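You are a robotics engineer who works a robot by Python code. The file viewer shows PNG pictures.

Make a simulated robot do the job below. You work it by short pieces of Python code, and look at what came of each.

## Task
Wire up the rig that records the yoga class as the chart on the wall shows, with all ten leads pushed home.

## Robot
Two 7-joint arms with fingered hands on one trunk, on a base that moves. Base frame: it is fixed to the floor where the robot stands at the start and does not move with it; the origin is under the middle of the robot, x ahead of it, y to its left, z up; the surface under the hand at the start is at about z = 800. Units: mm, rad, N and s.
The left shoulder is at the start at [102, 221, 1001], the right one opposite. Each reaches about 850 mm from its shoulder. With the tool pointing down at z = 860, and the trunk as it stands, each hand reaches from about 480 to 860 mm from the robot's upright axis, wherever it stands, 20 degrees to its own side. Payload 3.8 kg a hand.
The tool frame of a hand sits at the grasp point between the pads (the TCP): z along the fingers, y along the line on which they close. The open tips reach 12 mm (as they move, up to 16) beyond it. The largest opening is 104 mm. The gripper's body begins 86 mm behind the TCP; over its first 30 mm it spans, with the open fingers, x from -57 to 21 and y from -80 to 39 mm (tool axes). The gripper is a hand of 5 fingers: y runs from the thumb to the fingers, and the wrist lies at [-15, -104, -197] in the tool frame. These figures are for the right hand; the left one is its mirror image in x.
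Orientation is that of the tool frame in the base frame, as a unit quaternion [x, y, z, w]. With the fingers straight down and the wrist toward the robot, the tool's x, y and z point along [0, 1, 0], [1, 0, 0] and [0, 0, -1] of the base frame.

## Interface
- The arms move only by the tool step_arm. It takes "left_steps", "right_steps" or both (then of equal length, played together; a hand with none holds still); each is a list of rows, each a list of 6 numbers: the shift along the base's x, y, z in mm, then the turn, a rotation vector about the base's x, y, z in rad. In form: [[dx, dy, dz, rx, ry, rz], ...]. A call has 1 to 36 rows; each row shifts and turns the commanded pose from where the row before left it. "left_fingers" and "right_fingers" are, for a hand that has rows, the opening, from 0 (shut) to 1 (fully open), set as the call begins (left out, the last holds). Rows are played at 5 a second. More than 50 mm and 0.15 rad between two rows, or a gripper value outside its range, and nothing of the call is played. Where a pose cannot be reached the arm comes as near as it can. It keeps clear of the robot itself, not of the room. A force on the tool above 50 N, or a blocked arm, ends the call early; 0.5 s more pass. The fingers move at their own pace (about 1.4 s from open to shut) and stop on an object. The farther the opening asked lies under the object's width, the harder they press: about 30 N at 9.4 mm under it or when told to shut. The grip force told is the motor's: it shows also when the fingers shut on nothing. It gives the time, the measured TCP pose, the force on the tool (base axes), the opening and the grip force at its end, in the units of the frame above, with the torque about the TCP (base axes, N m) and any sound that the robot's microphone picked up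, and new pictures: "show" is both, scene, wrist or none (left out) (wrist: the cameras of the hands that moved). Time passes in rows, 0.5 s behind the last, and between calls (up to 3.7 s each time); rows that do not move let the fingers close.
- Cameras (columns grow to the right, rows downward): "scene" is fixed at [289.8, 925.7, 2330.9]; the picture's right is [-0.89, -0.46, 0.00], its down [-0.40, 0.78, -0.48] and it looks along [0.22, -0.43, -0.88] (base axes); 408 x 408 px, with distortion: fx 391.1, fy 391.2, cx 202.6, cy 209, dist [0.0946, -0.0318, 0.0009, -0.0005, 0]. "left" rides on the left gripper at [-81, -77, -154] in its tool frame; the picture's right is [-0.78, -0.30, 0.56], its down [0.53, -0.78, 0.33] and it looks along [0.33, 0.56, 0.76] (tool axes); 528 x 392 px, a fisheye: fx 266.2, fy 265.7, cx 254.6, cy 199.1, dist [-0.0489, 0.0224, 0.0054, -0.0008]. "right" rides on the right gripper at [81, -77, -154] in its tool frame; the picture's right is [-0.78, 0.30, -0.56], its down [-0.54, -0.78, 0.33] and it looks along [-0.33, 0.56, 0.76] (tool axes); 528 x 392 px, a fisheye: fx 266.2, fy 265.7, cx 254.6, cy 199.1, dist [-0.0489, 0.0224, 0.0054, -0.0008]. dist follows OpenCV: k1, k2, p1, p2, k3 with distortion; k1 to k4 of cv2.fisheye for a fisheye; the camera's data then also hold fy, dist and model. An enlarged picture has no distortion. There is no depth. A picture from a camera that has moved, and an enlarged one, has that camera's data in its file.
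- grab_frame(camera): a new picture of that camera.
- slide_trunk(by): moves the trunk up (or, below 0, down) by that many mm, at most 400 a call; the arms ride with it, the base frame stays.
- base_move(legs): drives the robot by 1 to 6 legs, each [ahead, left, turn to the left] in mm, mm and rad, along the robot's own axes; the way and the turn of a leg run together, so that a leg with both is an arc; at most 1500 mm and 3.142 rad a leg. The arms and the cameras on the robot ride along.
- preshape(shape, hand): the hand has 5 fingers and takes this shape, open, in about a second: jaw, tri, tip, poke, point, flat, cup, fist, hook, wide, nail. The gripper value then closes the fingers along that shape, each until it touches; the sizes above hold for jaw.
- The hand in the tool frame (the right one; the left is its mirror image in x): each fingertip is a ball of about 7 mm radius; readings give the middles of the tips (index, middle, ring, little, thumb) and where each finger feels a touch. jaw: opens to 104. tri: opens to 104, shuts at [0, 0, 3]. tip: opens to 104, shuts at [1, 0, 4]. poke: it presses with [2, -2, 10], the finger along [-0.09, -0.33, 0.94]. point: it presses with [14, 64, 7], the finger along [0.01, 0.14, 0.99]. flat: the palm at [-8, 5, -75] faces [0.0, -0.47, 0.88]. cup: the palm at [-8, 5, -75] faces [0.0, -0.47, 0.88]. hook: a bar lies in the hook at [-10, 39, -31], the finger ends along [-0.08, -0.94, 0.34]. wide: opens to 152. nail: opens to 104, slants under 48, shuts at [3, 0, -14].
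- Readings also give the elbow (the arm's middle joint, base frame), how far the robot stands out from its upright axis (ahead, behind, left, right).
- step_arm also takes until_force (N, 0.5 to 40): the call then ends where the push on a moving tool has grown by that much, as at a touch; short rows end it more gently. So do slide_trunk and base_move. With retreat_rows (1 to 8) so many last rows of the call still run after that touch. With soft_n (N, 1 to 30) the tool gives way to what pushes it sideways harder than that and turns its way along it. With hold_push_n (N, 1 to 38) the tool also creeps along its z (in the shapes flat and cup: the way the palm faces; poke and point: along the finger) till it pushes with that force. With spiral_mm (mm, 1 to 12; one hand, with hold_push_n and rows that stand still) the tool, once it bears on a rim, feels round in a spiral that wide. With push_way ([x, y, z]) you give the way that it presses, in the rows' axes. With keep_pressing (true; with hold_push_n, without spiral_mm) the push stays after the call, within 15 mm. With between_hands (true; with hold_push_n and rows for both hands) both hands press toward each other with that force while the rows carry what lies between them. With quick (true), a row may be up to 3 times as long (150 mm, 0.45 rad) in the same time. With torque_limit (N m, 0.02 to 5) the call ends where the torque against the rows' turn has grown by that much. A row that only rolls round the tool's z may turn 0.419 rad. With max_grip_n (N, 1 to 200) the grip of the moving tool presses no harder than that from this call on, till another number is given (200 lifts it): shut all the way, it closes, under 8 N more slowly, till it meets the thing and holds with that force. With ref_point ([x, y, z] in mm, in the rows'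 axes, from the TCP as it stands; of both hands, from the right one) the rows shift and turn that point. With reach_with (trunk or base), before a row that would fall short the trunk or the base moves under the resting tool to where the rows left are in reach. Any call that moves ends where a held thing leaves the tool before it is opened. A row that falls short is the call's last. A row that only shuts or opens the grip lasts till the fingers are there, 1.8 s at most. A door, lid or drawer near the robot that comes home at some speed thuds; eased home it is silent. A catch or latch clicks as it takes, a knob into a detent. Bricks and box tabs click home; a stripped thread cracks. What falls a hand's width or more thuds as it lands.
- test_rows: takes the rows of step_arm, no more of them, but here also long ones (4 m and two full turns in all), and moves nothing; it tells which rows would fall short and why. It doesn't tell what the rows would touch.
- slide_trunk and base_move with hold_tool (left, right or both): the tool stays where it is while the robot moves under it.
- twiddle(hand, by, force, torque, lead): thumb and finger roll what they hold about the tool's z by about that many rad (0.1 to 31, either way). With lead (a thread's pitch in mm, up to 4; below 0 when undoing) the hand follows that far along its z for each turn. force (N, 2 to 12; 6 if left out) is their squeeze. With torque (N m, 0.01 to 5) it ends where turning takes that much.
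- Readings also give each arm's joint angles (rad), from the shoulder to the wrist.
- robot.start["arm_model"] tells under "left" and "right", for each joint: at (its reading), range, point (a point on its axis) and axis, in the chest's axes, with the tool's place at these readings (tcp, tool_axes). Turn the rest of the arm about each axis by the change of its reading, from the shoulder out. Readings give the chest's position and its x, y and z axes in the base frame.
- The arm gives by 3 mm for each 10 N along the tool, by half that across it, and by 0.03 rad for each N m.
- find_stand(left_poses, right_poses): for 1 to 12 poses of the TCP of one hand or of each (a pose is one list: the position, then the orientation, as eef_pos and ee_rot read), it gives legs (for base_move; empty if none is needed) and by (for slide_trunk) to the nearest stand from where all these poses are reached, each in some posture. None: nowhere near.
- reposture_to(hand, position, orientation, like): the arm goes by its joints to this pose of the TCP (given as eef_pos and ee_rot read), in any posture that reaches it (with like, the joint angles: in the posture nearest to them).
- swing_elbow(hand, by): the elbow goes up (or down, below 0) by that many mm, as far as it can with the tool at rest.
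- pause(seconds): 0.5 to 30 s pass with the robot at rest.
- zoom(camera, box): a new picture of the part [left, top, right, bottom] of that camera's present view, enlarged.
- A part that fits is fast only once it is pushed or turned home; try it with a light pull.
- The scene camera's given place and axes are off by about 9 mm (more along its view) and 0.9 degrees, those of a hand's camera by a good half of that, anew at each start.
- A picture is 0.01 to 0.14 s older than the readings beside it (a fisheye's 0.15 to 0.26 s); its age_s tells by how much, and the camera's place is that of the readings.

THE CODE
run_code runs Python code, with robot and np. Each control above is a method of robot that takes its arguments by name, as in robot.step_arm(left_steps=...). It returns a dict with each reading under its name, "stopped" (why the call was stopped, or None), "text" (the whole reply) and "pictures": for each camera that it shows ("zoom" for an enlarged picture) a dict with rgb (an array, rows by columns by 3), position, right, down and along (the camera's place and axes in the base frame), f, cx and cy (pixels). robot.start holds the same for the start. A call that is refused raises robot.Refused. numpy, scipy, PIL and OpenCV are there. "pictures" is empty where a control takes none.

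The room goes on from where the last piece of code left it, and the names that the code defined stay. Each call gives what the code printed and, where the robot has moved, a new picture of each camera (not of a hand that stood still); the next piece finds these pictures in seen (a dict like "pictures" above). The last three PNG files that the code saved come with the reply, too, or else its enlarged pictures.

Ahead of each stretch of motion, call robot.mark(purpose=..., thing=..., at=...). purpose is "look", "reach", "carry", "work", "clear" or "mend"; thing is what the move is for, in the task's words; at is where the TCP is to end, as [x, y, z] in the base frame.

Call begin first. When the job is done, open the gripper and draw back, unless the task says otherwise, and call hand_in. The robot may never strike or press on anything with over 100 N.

Request:
begin()

```text
The code runs in /workdir/runs/start0.
time: 0.0
left_eef_pos: [464.3, 230.4, 1229.9]
left_ee_rot: [0.707, 0.707, -0.001, 0.0]
left_force: [-0.2, 0.1, 0.0]
left_torque: [-0.03, -0.01, 0.0]
left_finger_gap: 103.6
left_finger_force: 0.1
left_shape: jaw
left_fingertips: [[-6.1, 57.9, 3.1], [10.7, 58.9, 3.8], [27.6, 61.0, 0.0], [41.6, 57.1, -18.8], [-0.4, -59.1, 2.0]]
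left_joint angles: [2.691, 0.826, -1.248, 1.506, 1.649, -2.004, 0.716]
left_elbow: [251.1, 419.0, 1164.8]
right_eef_pos: [545.4, -146.8, 1131.1]
right_ee_rot: [0.707, 0.707, -0.001, -0.001]
right_force: [0.6, -0.1, 0.0]
right_torque: [0.01, 0.0, -0.02]
right_finger_gap: 103.7
right_finger_force: 0.2
right_shape: jaw
right_fingertips: [[5.3, 57.3, 3.0], [-10.6, 59.1, 4.0], [-27.9, 59.0, 0.7], [-43.3, 57.2, -18.8], [-0.3, -59.2, 1.8]]
right_joint angles: [2.176, 0.606, -0.918, 1.62, -1.881, 2.0, -2.297]
right_elbow: [342.1, -369.8, 1086.2]
trunk travel left (down, up): [-100.0, 356.0]
robot x, y, heading: [1.7, -0.7, 0.003]
stands out: [621.0, 319.0, 491.0, 448.0]
chest position: [64.6, 0.9, 1020.3]
chest axes: [[0.9459, 0.0, -0.3246], [0.0, 1.0, 0.0], [0.3246, 0.0, 0.9459]]
at 0 s; pictures: scene, right, left
```

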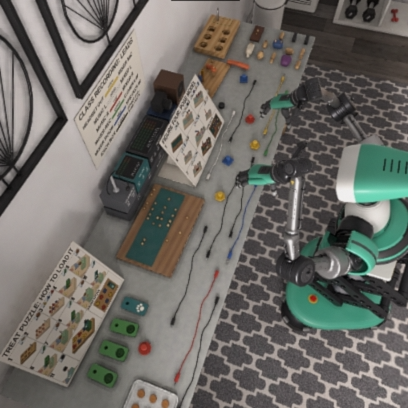

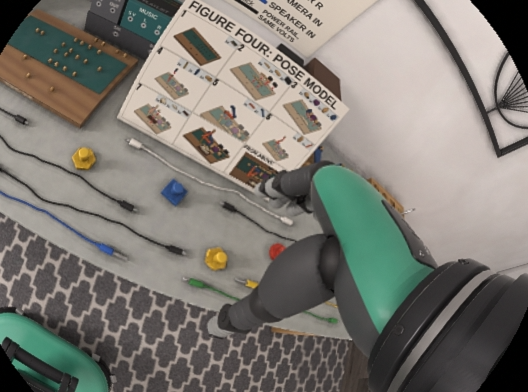

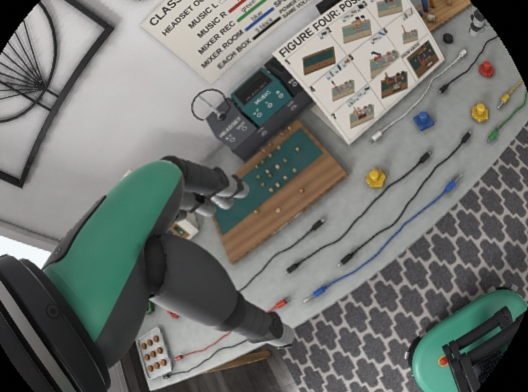

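```python
print(robot.start.keys())
for k,v in robot.start['pictures'].items():
    print(k,{a:(b if a!='rgb' else b.shape) for a,b in v.items()})
print(robot.start['arm_model'])
from PIL import Image
r=robot.zoom(camera='scene',box=[70,25,150,170]); print(r['text'])
r=robot.zoom(camera='scene',box=[95,60,200,225])
r=robot.zoom(camera='scene',box=[0,0,408,408])
```

```text
dict_keys(['stopped', 'text', 'time', 'left_eef_pos', 'left_ee_rot', 'left_force', 'left_torque', 'left_finger_gap', 'left_finger_force', 'left_shape', 'left_fingertips', 'left_joint angles', 'left_elbow', 'right_eef_pos', 'right_ee_rot', 'right_force', 'right_torque', 'right_finger_gap', 'right_finger_force', 'right_shape', 'right_fingertips', 'right_joint angles', 'right_elbow', 'trunk travel left (down, up)', 'robot x, y, heading', 'stands out', 'chest position', 'chest axes', 'pictures', 'arm_model'])
scene {'position': array([ 289.8,  925.7, 2330.9]), 'right': array([-0.8891, -0.4578,  0.    ]), 'down': array([-0.4007,  0.7781, -0.4837]), 'along': array([ 0.2214, -0.43  , -0.8752]), 'f': 391.1, 'cx': 202.6, 'cy': 209.0, 'fy': 391.2, 'dist': array([ 0.0946, -0.0318,  0.0009, -0.0005,  0.    ]), 'model': 'radial', 'age_s': 0.11, 'rgb': (408, 408, 3)}
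right {'position': array([ 469.3,  -63.7, 1285.5]), 'right': array([ 0.2973, -0.7754,  0.5571]), 'down': array([-0.7768, -0.5356, -0.331 ]), 'along': array([ 0.5551, -0.3343, -0.7617]), 'f': 266.2, 'cx': 254.6, 'cy': 199.1, 'fy': 265.7, 'dist': array([-0.0489,  0.0224,  0.0054, -0.0008]), 'model': 'fisheye', 'age_s': 0.206, 'rgb': (392, 528, 3)}
left {'position': array([ 388.6,  148.8, 1384.2]), 'right': array([-0.2958, -0.7754, -0.5579]), 'down': array([-0.778 ,  0.5344, -0.3303]), 'along': array([ 0.5543,  0.3364, -0.7614]), 'f': 266.2, 'cx': 254.6, 'cy': 199.1, 'fy': 265.7, 'dist': array([-0.0489,  0.0224,  0.0054, -0.0008]), 'model': 'fisheye', 'age_s': 0.198, 'rgb': (392, 528, 3)}
{'left': {'at': [2.69147, 0.82572, -1.24774, 1.50657, 1.64934, -2.00451, 0.71471], 'range': [[-1.15192, 2.96706], [-0.40143, 2.56563], [-2.56563, 2.56563], [0.03491, 2.51327], [-2.86234, 2.86234], [-2.00713, 2.00713], [-3.00197, 3.00197]], 'point': [[41.5, 152.1, -5.3], [41.5, 221.1, -5.3], [67.3, 285.5, 48.2], [128.1, 416.7, 195.6], [140.5, 377.2, 296.5], [148.6, 244.7, 475.7], [194.1, 244.7, 444.9]], 'axis': [[0.0, -1.0, 0.0], [-0.9005, 0.0, 0.4348], [-0.2948, -0.7351, -0.6105], [0.9554, -0.2152, -0.2022], [-0.0361, 0.5944, -0.8033], [-0.3672, -0.7555, -0.5426], [-0.8283, 0.0001, 0.5603]], 'slides': [False, False, False, False, False, False, False], 'tcp': [311.3, 229.6, 323.0], 'tool_axes': [[-0.0001, 1.0, -0.0004], [0.946, 0.0002, 0.3243], [0.3243, -0.0003, -0.946]]}, 'right': {'at': [2.1759, 0.60493, -0.91787, 1.61914, -1.88129, 2.0005, -2.2965], 'range': [[-1.15192, 2.96706], [-0.40143, 2.56563], [-2.56563, 2.56563], [0.03491, 2.51327], [-2.86234, 2.86234], [-2.00713, 2.00713], [-3.00197, 3.00197]], 'point': [[41.5, -152.1, -5.3], [41.5, -221.1, -5.3], [100.7, -270.9, 35.7], [239.7,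 -367.9, 153.8], [259.0, -312.4, 245.6], [257.4, -160.7, 409.1], [303.0, -160.7, 378.3]], 'axis': [[0.0, -1.0, 0.0], [0.5691, 0.0, -0.8223], [0.6764, -0.5687, 0.4681], [-0.7361, -0.4997, 0.4565], [-0.007, 0.6801, 0.7331], [-0.4196, 0.6635, -0.6195], [0.8281, 0.0003, -0.5606]], 'slides': [False, False, False, False, False, False, False], 'tcp': [420.2, -145.6, 256.3], 'tool_axes': [[-0.0004, 1.0, 0.0], [0.9461, 0.0004, 0.324], [0.324, 0.0001, -0.9461]]}}
2.88 times; it has an f, cx and cy of its own
at 0 s; pictures: 002_zoom.png, 003_zoom.png, 004_zoom.png
```

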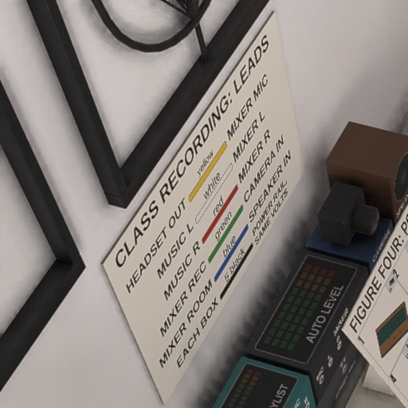

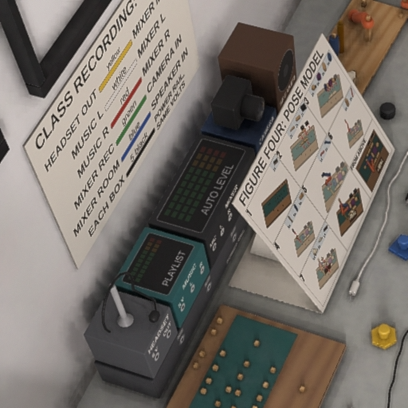

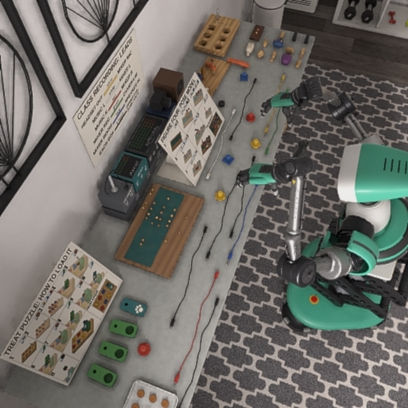

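```python
import cv2
from scipy.spatial.transform import Rotation as Rot
def save(img,name,scale=1):
    im=Image.fromarray(img)
    if scale!=1: im=im.resize((int(im.width*scale),int(im.height*scale)),Image.LANCZOS)
    im.save(name)
def Z(cam,box):
    return robot.zoom(camera=cam,box=[int(b) for b in box])['pictures']['zoom']
z=Z('left',[180,60,320,170]); print({a:(b if a!='rgb' else b.shape) for a,b in z.items()})
save(z['rgb'],'a.png',2)
z=Z('left',[130,0,300,90]); save(z['rgb'],'b.png',2)
z=Z('right',[70,0,190,70]); save(z['rgb'],'c.png',2)
```

```text
{'position': array([ 388.6,  148.8, 1384.2]), 'right': array([-0.2958, -0.7754, -0.5579]), 'down': array([-0.778 ,  0.5344, -0.3303]), 'along': array([ 0.5543,  0.3364, -0.7614]), 'f': 870.2, 'cx': 282.3, 'cy': 575.8, 'age_s': 0.198, 'rgb': (528, 528, 3)}
at 0 s; pictures: a.png, b.png, c.png
```

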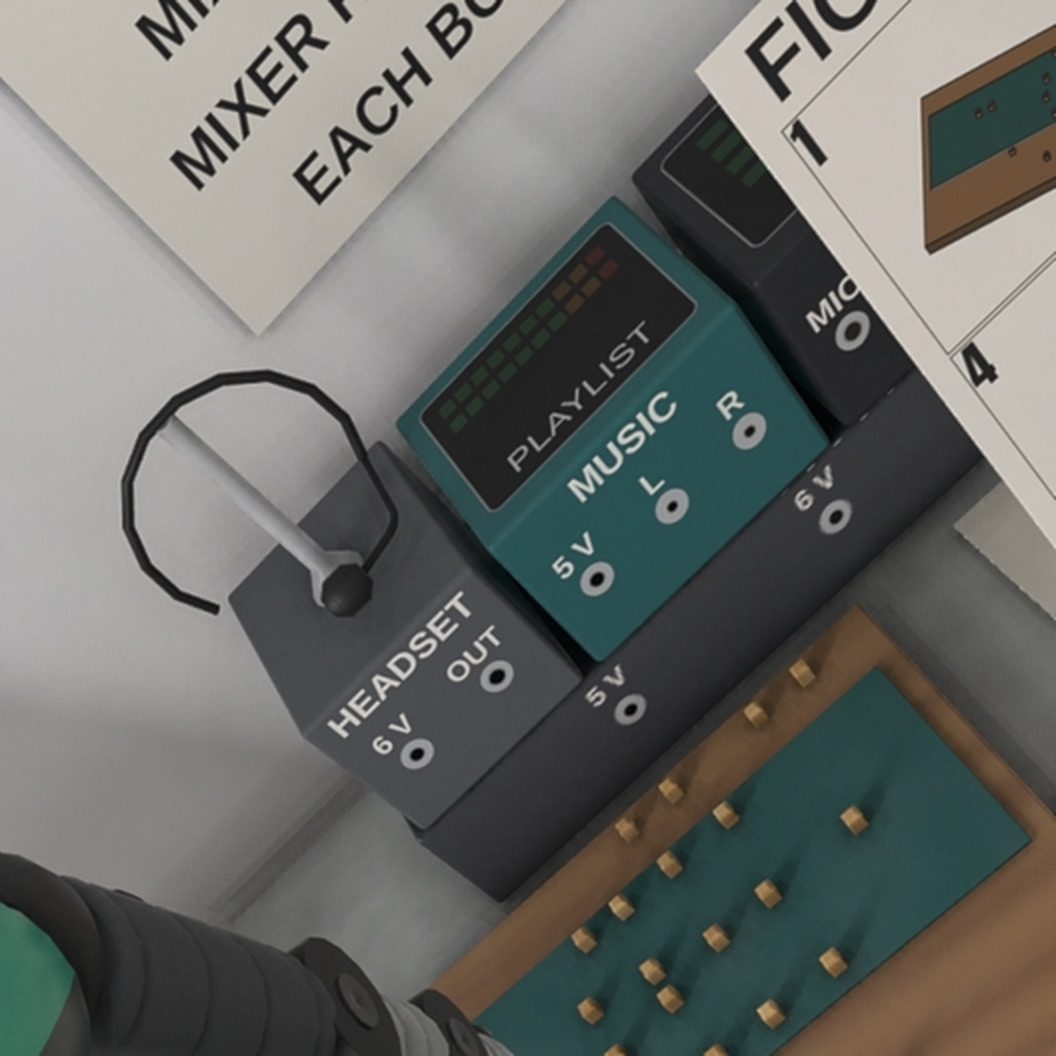

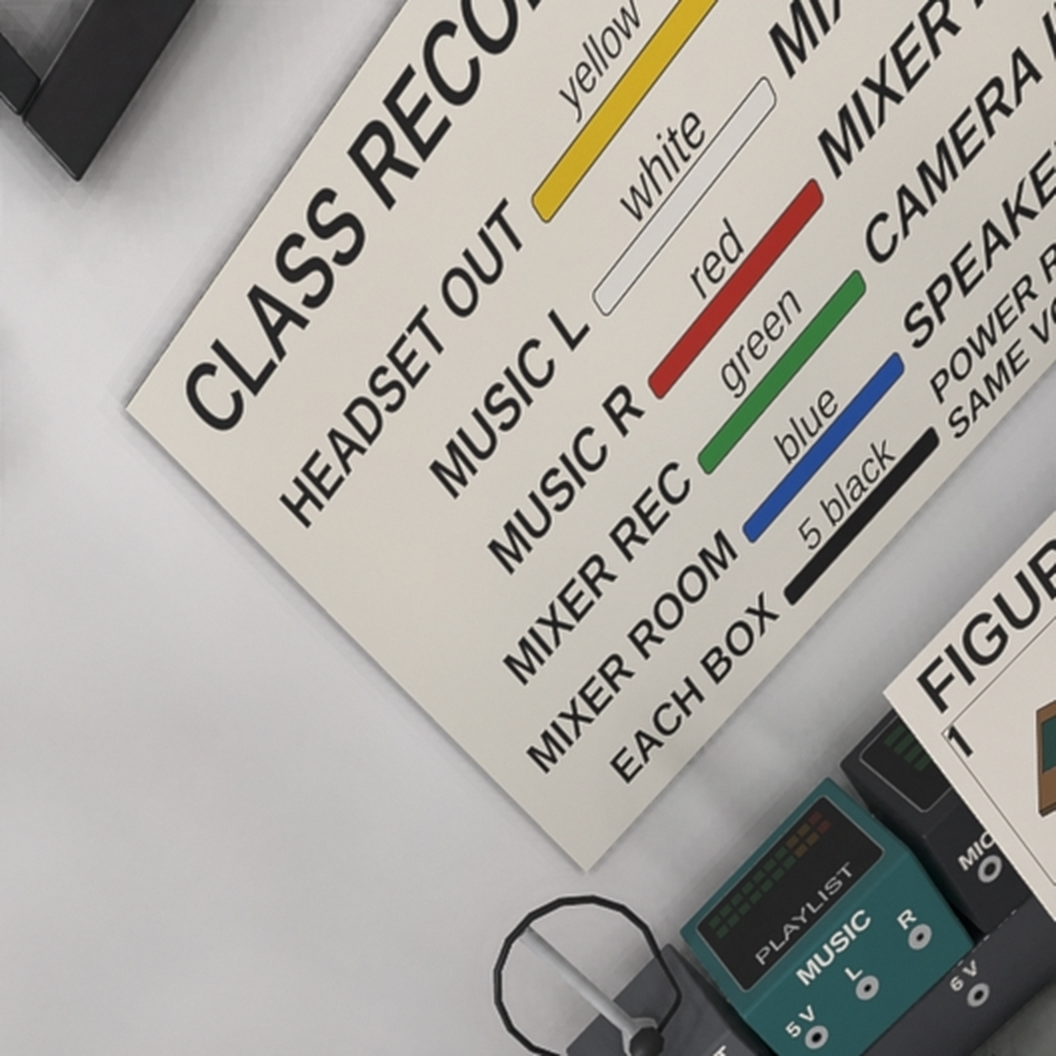

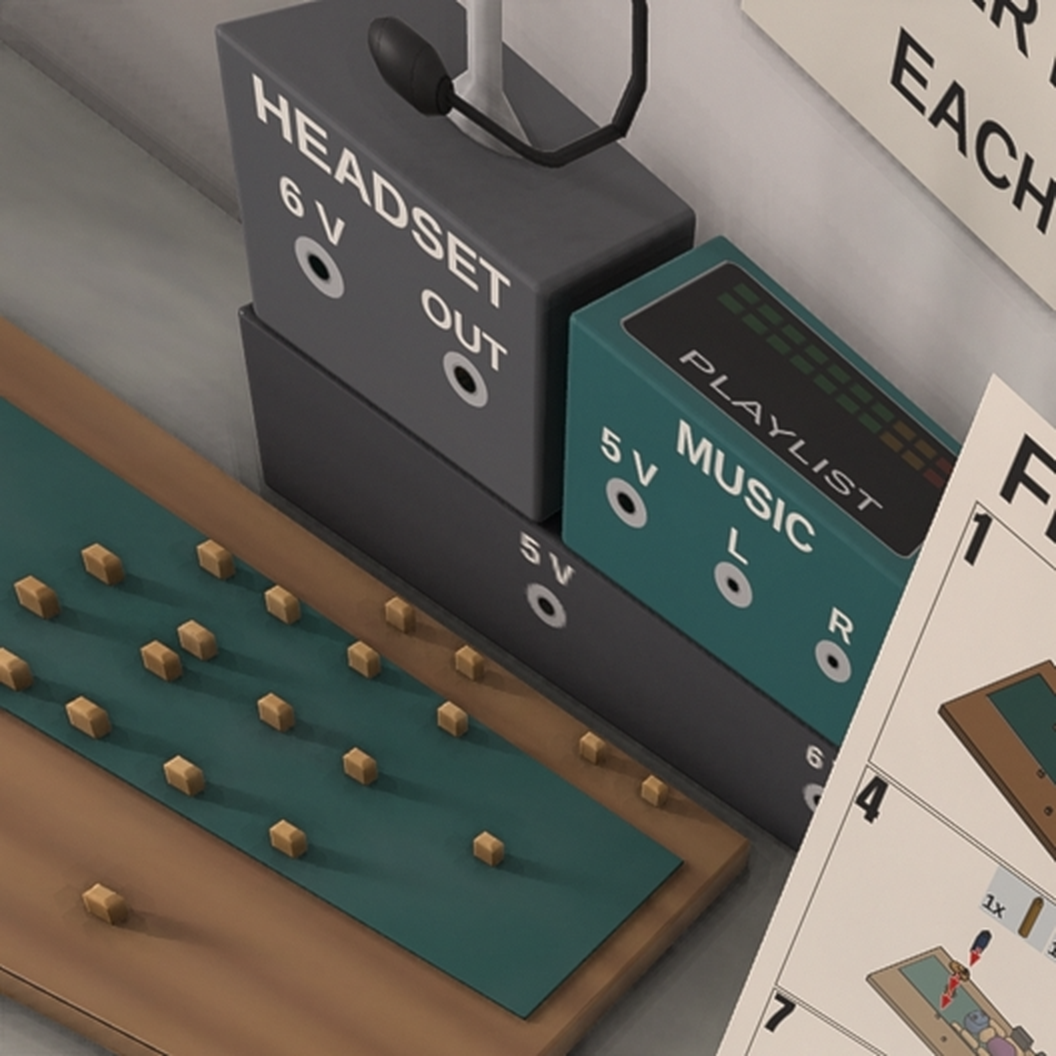

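```python
def ray(p,u,v):
    fy=p.get('fy',p['f'])
    x=(u-p['cx'])/p['f']; y=(v-p['cy'])/fy
    if 'dist' in p and p.get('model')=='fisheye':
        K=np.array([[p['f'],0,p['cx']],[0,fy,p['cy']],[0,0,1.]])
        q=cv2.fisheye.undistortPoints(np.array([[[u,v]]],float),K,np.array(p['dist'],float))[0,0]; x,y=q
    elif 'dist' in p:
        K=np.array([[p['f'],0,p['cx']],[0,fy,p['cy']],[0,0,1.]])
        q=cv2.undistortPoints(np.array([[[u,v]]],float),K,np.array(p['dist'],float))[0,0]; x,y=q
    d=x*np.array(p['right'])+y*np.array(p['down'])+np.array(p['along'])
    return np.array(p['position'],float),d/np.linalg.norm(d)
def proj(p,P):
    P=np.atleast_2d(np.array(P,float))-np.array(p['position'])
    Xc=np.stack([P@np.array(p['right']),P@np.array(p['down']),P@np.array(p['along'])],1)
    fy=p.get('fy',p['f'])
    if p.get('model')=='fisheye':
        r=np.hypot(Xc[:,0],Xc[:,1]); th=np.arctan2(r,Xc[:,2]); k=p['dist']
        td=th*(1+k[0]*th**2+k[1]*th**4+k[2]*th**6+k[3]*th**8); s=td/np.maximum(r,1e-9)
        x=Xc[:,0]*s;y=Xc[:,1]*s
    else:
        x=Xc[:,0]/Xc[:,2];y=Xc[:,1]/Xc[:,2]
        if 'dist' in p:
            k1,k2,p1,p2,k3=p['dist']; r2=x*x+y*y; c=1+k1*r2+k2*r2**2+k3*r2**3
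            x,y=x*c+2*p1*x*y+p2*(r2+2*x*x), y*c+p1*(r2+2*y*y)+2*p2*x*y
    return np.stack([p['cx']+p['f']*x,p['cy']+fy*y],1)
def onplane(p,u,v,val,ax=2):
    o,d=ray(p,u,v); return o+d*(val-o[ax])/d[ax]
def tri(rays):
    A=np.zeros((3,3));b=np.zeros(3)
    for o,d in rays:
        M=np.eye(3)-np.outer(d,d);A+=M;b+=M@o
    P=np.linalg.solve(A,b)
    return P,[round(float(np.linalg.norm(np.cross(P-o,d))),1) for o,d in rays]
def mosaic(cam,box,step):
    tiles=[]
    for y in range(box[1],box[3]-1,step):
        for x in range(box[0],box[2]-1,step):
            tiles.append(Z(cam,[x,y,x+step,y+step]))
    return tiles
def render(tiles,O,U,V,W,H):
    # O origin 3D, U per-column step, V per-row step
    uu,vv=np.meshgrid(np.arange(W),np.arange(H))
    P=np.array(O,float)+uu.reshape(-1,1)*np.array(U,float)+vv.reshape(-1,1)*np.array(V,float)
    out=np.zeros((H,W,3),np.uint8); best=np.full((H,W),-1e9)
    for t in tiles:
        q=proj(t,P); h,w=t['rgb'].shape[:2]
        front=((P-t['position'])@t['along']>0).reshape(H,W)
        mx=q[:,0].reshape(H,W).astype(np.float32);my=q[:,1].reshape(H,W).astype(np.float32)
        m=np.minimum(np.minimum(mx,w-1-mx),np.minimum(my,h-1-my)); m[~front]=-1e9
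        im=cv2.remap(t['rgb'],mx,my,cv2.INTER_CUBIC,borderMode=cv2.BORDER_REPLICATE)
        s=(m>best)&(m>-6); out[s]=im[s]; best[s]=m[s]
    return out
def topview(tiles,x0,x1,y0,y1,z,s,grid=50):
    # up = +x, left = +y
    W=int((y1-y0)*s);H=int((x1-x0)*s)
    im=render(tiles,[x1,y1,z],[0,-1/s,0],[-1/s,0,0],W,H).copy()
    if grid:
        for x in range(int(np.ceil(x0/grid))*grid,int(x1)+1,grid):
            v=int((x1-x)*s); cv2.line(im,(0,v),(12,v),(255,255,0),1); cv2.putText(im,str(x),(14,v+4),0,0.4,(255,255,0),1)
            for y in range(int(np.ceil(y0/grid))*grid,int(y1)+1,grid):
                cv2.drawMarker(im,(int((y1-y)*s),v),(0,255,255),cv2.MARKER_CROSS,5,1)
        for y in range(int(np.ceil(y0/grid))*grid,int(y1)+1,grid):
            u=int((y1-y)*s); cv2.line(im,(u,0),(u,10),(255,255,0),1); cv2.putText(im,str(y),(u-12,22),0,0.4,(255,255,0),1)
    return im
S0=robot.start['pictures']['scene']; L0=robot.start['pictures']['left']; R0=robot.start['pictures']['right']
import time
t=time.time()
ST0=mosaic('scene',[0,0,340,408],68)
print(time.time()-t,len(ST0), {a:(b if a!='rgb' else b.shape) for a,b in ST0[8].items()})
save(topview(ST0,300,1100,-900,0,800,1.4),'a.png')
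save(topview(ST0,300,1100,-450,450,800,1.4),'b.png')
save(topview(ST0,300,1100,200,1100,800,1.4),'c.png')
```

```text
23.109891891479492 30 {'position': array([ 289.8,  925.7, 2330.9]), 'right': array([-0.8891, -0.4578,  0.    ]), 'down': array([-0.4007,  0.7781, -0.4837]), 'along': array([ 0.2214, -0.43  , -0.8752]), 'f': 2360.4, 'cx': -8.8, 'cy': 844.1, 'age_s': 0.11, 'rgb': (408, 408, 3)}
at 0 s; pictures: a.png, b.png, c.png
```

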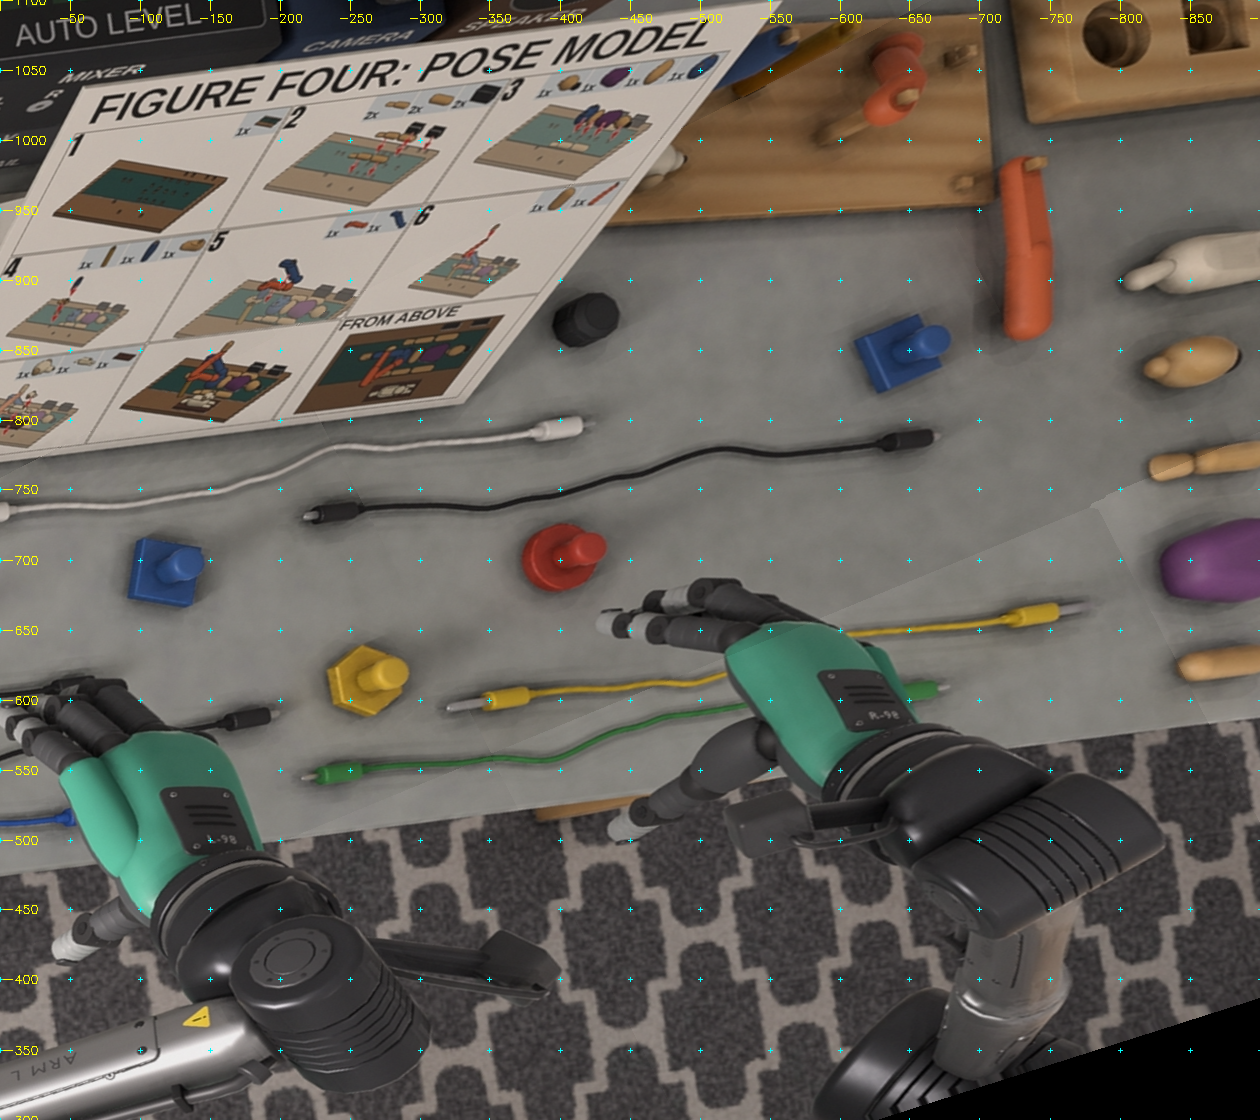

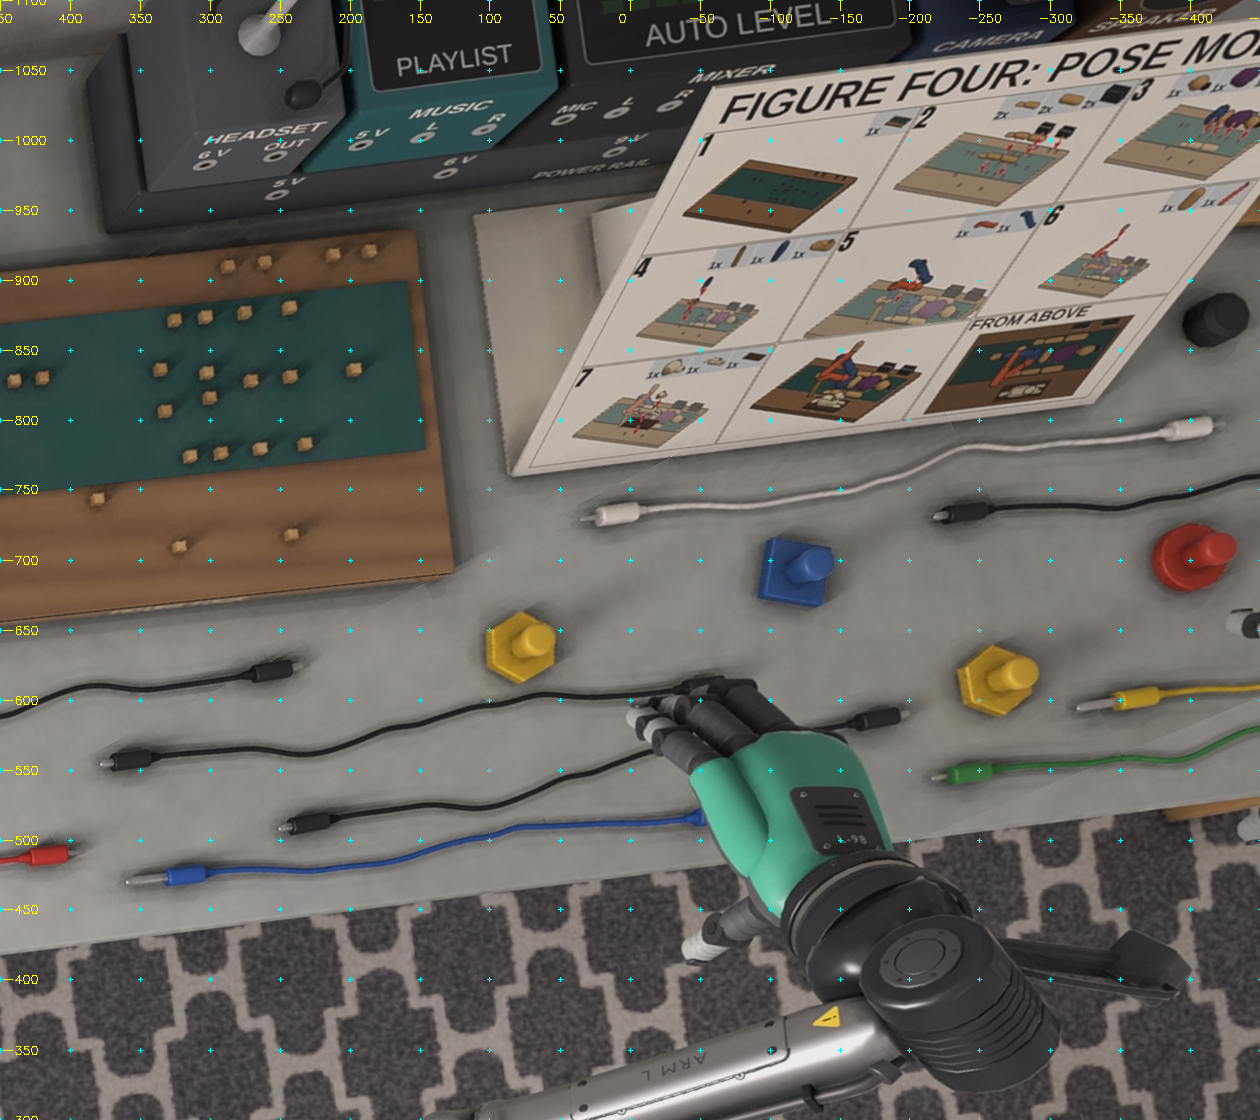

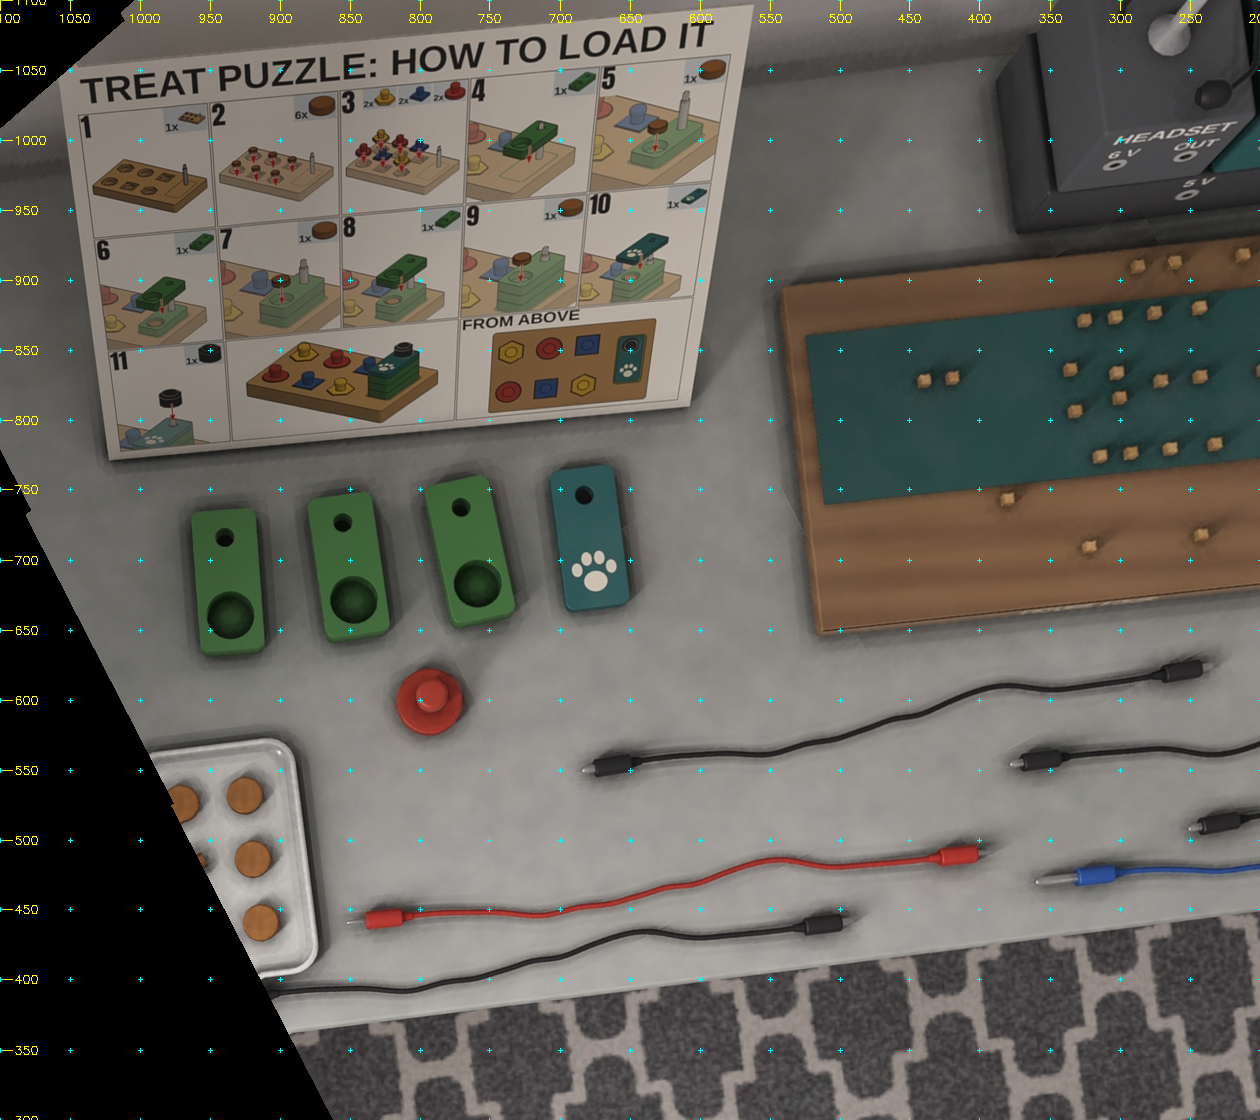

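```python
zs1=Z('scene',[140,125,208,193]); save(zs1['rgb'],'a.png',2.5)
zs2=Z('scene',[150,62,218,130]); save(zs2['rgb'],'b.png',2.5)
zr1=Z('right',[110,0,360,250]); save(zr1['rgb'],'c.png',2)
```

```text
at 0 s; pictures: a.png, b.png, c.png
```

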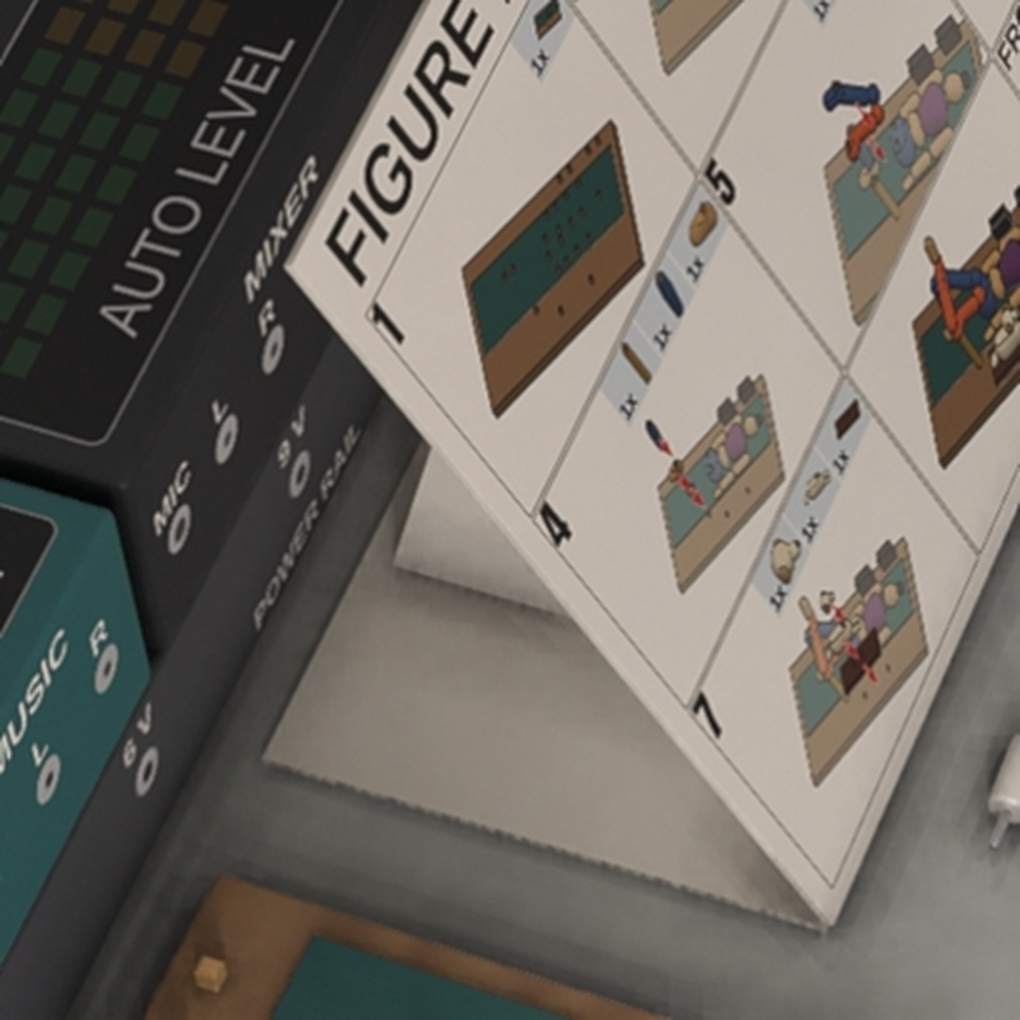

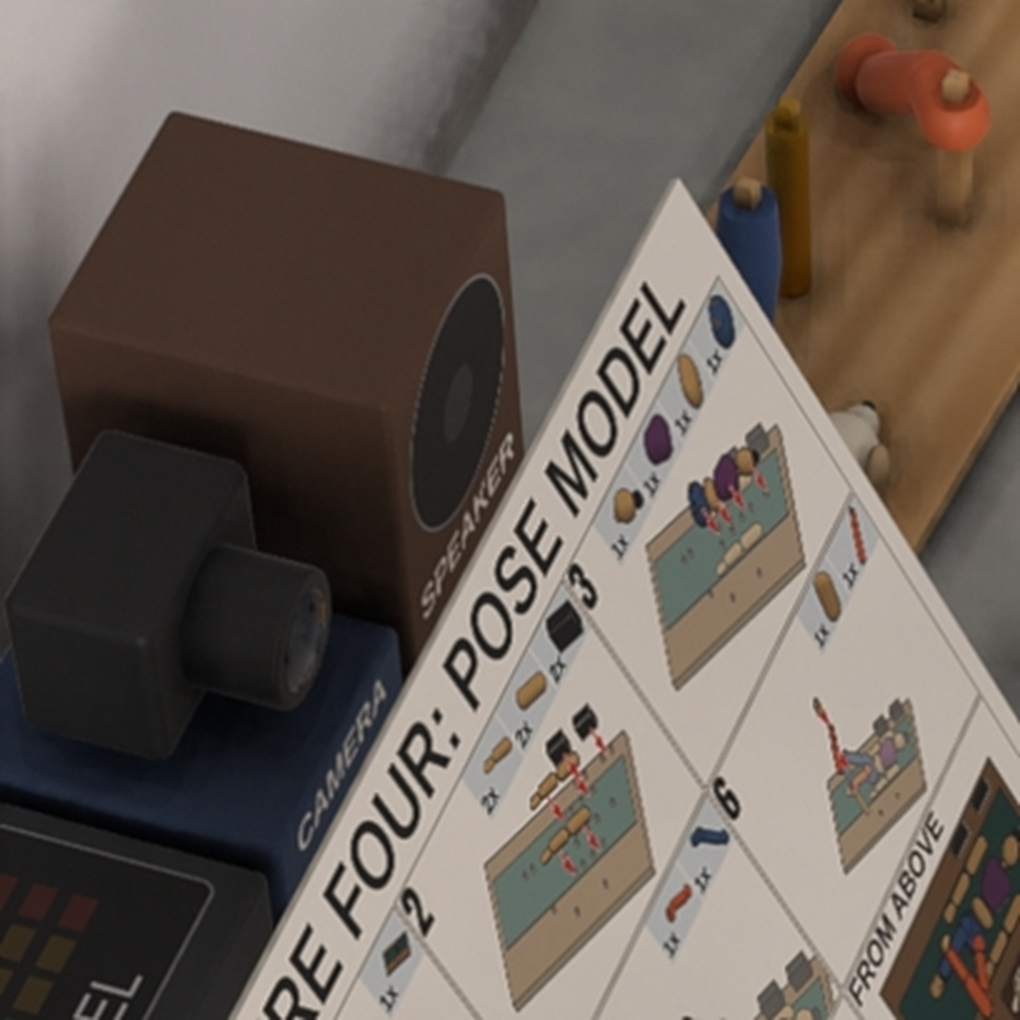

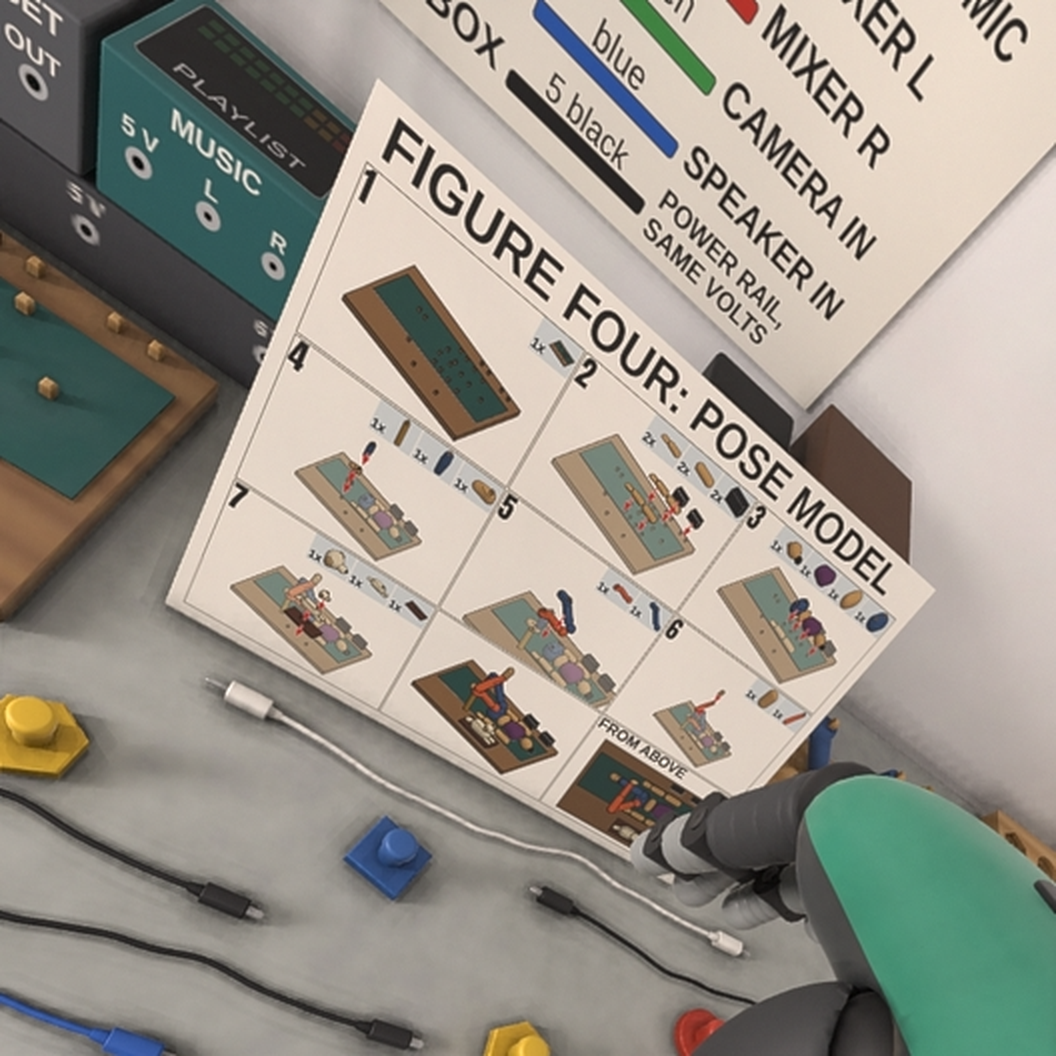

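```python
zl1=Z('left',[260,0,460,200]); save(zl1['rgb'],'a.png',2)
zr2=Z('right',[260,20,360,120]); save(zr2['rgb'],'b.png',2)
zs3=Z('scene',[98,150,166,218]); save(zs3['rgb'],'c.png',2.5)
```

```text
at 0 s; pictures: a.png, b.png, c.png
```

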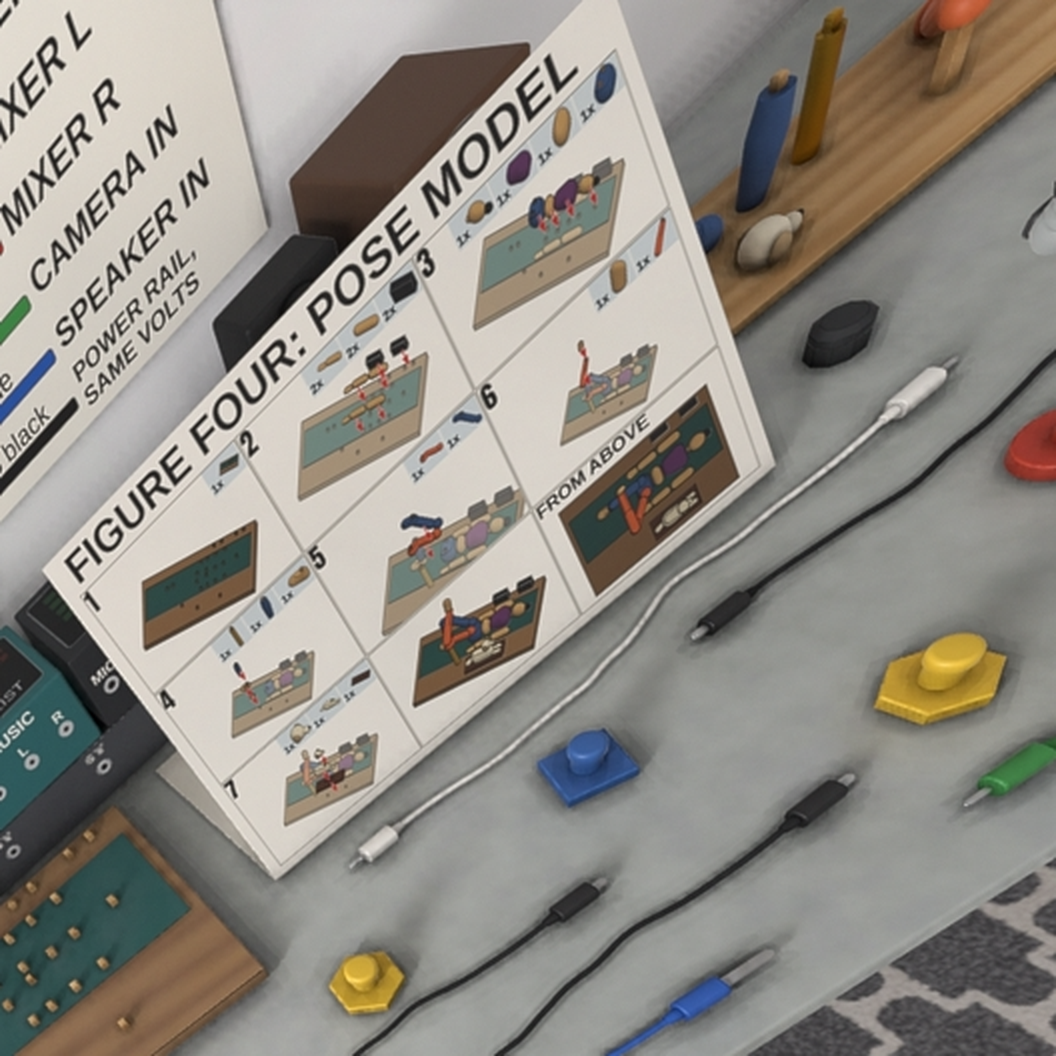

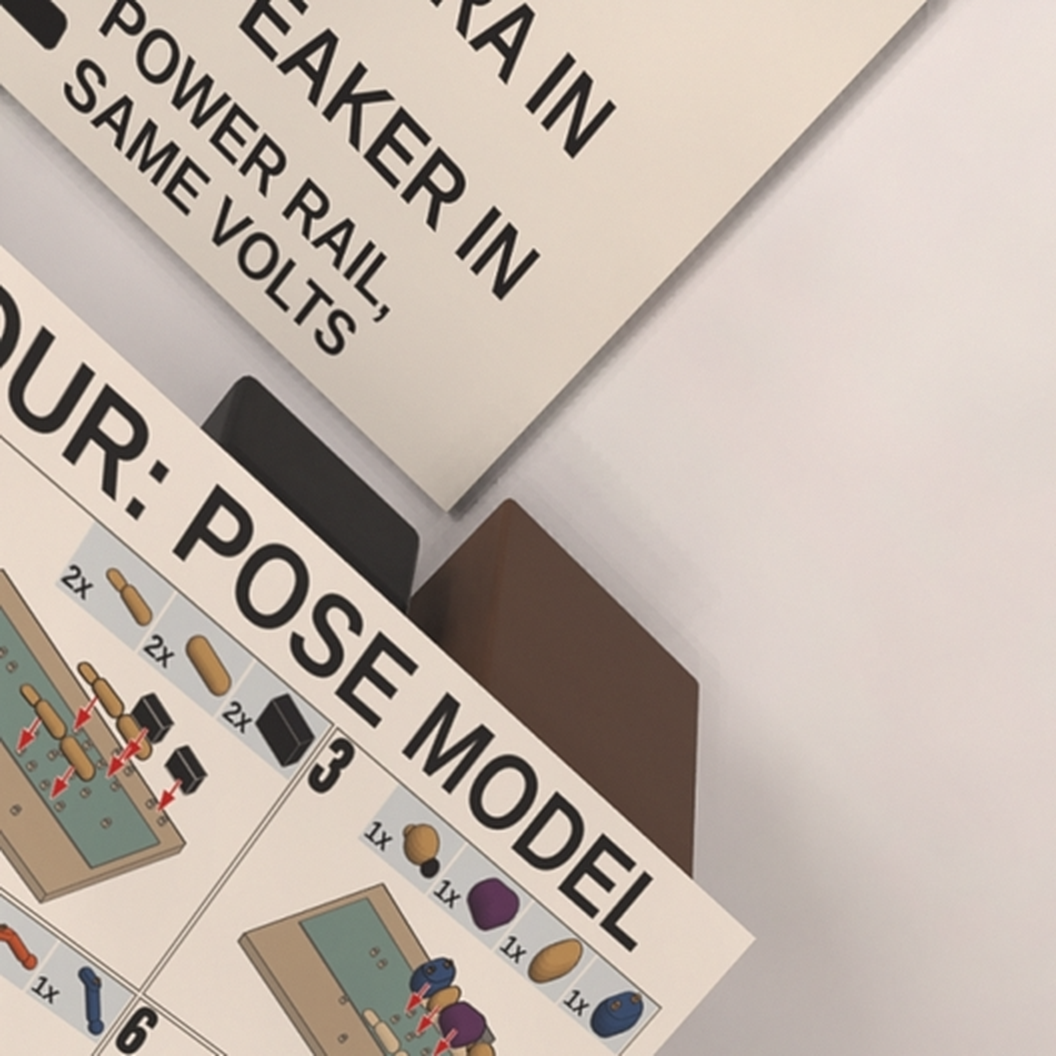

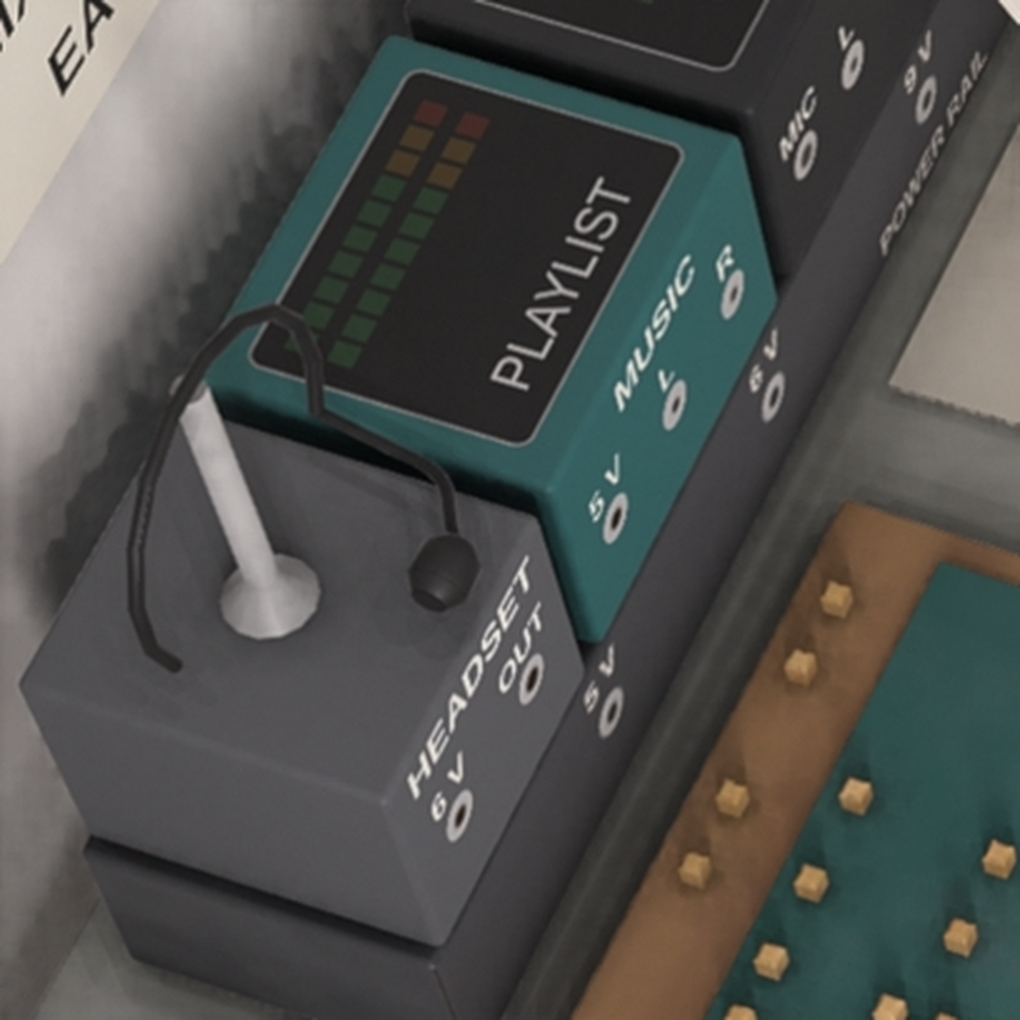

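```python
zl0=Z('left',[180,60,320,170]); zr0=Z('right',[70,0,190,70])
def T(*obs):
    return tri([ray(p,(u+.5)/s-.5,(v+.5)/s-.5) for p,u,v,s in obs])
np.set_printoptions(precision=1,suppress=True,linewidth=150)
pts={
'sign TL':[(zs1,288,265,2.5),(zr1,379,80,2),(zl1,45,574,2)],
'sign TR':[(zs2,679,180,2.5),(zr1,935,589,2)],
'sign BL':[(zs1,829,928,2.5),(zr1,166,604,2),(zl1,278,878,2)],
'base RL':[(zs1,265,760,2.5),(zl1,157,775,2)],
'H6':[(zs3,460,815,2.5),(zl0,417,753,2),(zr0,319,266,2)],
'HOUT':[(zs3,532,679,2.5),(zl0,497,677,2),(zr0,466,379,2)],
'M5':[(zs3,615,518,2.5),(zl0,597,579,2),(zr0,627,502,2)],
'ML':[(zs3,674,404,2.5),(zl0,672,506,2),(zr0,733,584,2)],
'MR':[(zs3,732,294,2.5),(zl0,749,431,2),(zr0,833,661,2)],
'P5':[(zs3,610,712,2.5),(zl0,630,709,2),(zr0,546,605,2)],
'P6':[(zs3,773,396,2.5),(zl0,835,516,2)],
'MIC':[(zs3,805,154,2.5),(zl0,852,330,2)],
'spk TFL':[(zs2,385,405,2.5),(zl1,372,238,2)],
'spk TBL':[(zs2,51,324,2.5),(zl1,291,181,2),(zr2,511,499,2)],
'spk TBR':[(zs2,174,112,2.5),(zl1,404,55,2),(zr2,699,684,2)],
'board RR':[(zs1,228,878,2.5),(zl0,860,607,2),(zr0,749,845,2)],
}
for k,v in pts.items(): print(k,*T(*v))
```

```text
sign TL [ 912.   112.2 1070.7] [5.9, 10.0, 8.9]
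sign TR [ 951.6 -285.7 1077.3] [2.5, 2.5]
sign BL [765.5  94.6 824. ] [12.3, 12.3, 6.8]
base RL [930.5 130.2 836.7] [0.9, 0.9]
H6 [942.5 345.9 914.4] [11.2, 8.2, 13.9]
HOUT [947.6 299.5 914.7] [10.8, 8.5, 13.8]
M5 [954.  243.6 915.5] [10.1, 8.5, 13.1]
ML [958.3 203.2 916.2] [9.4, 8.5, 12.4]
MR [962.6 163.1 916.8] [9.0, 8.6, 12.0]
P5 [950.3 271.1 852.2] [11.2, 8.2, 13.8]
P6 [947.6 165.1 868.7] [2.6, 2.6]
MIC [954.  121.4 931.2] [1.5, 1.5]
spk TFL [ 994.5 -169.4 1051. ] [16.3, 16.3]
spk TBL [1111.8 -177.7 1045.9] [2.8, 8.7, 6.8]
spk TBR [1122.4 -269.3 1047. ] [3.8, 8.6, 5.1]
board RR [930.1 167.8 835.9] [11.0, 8.7, 13.7]
at 0 s; pictures: 044_zoom.png, 045_zoom.png
```

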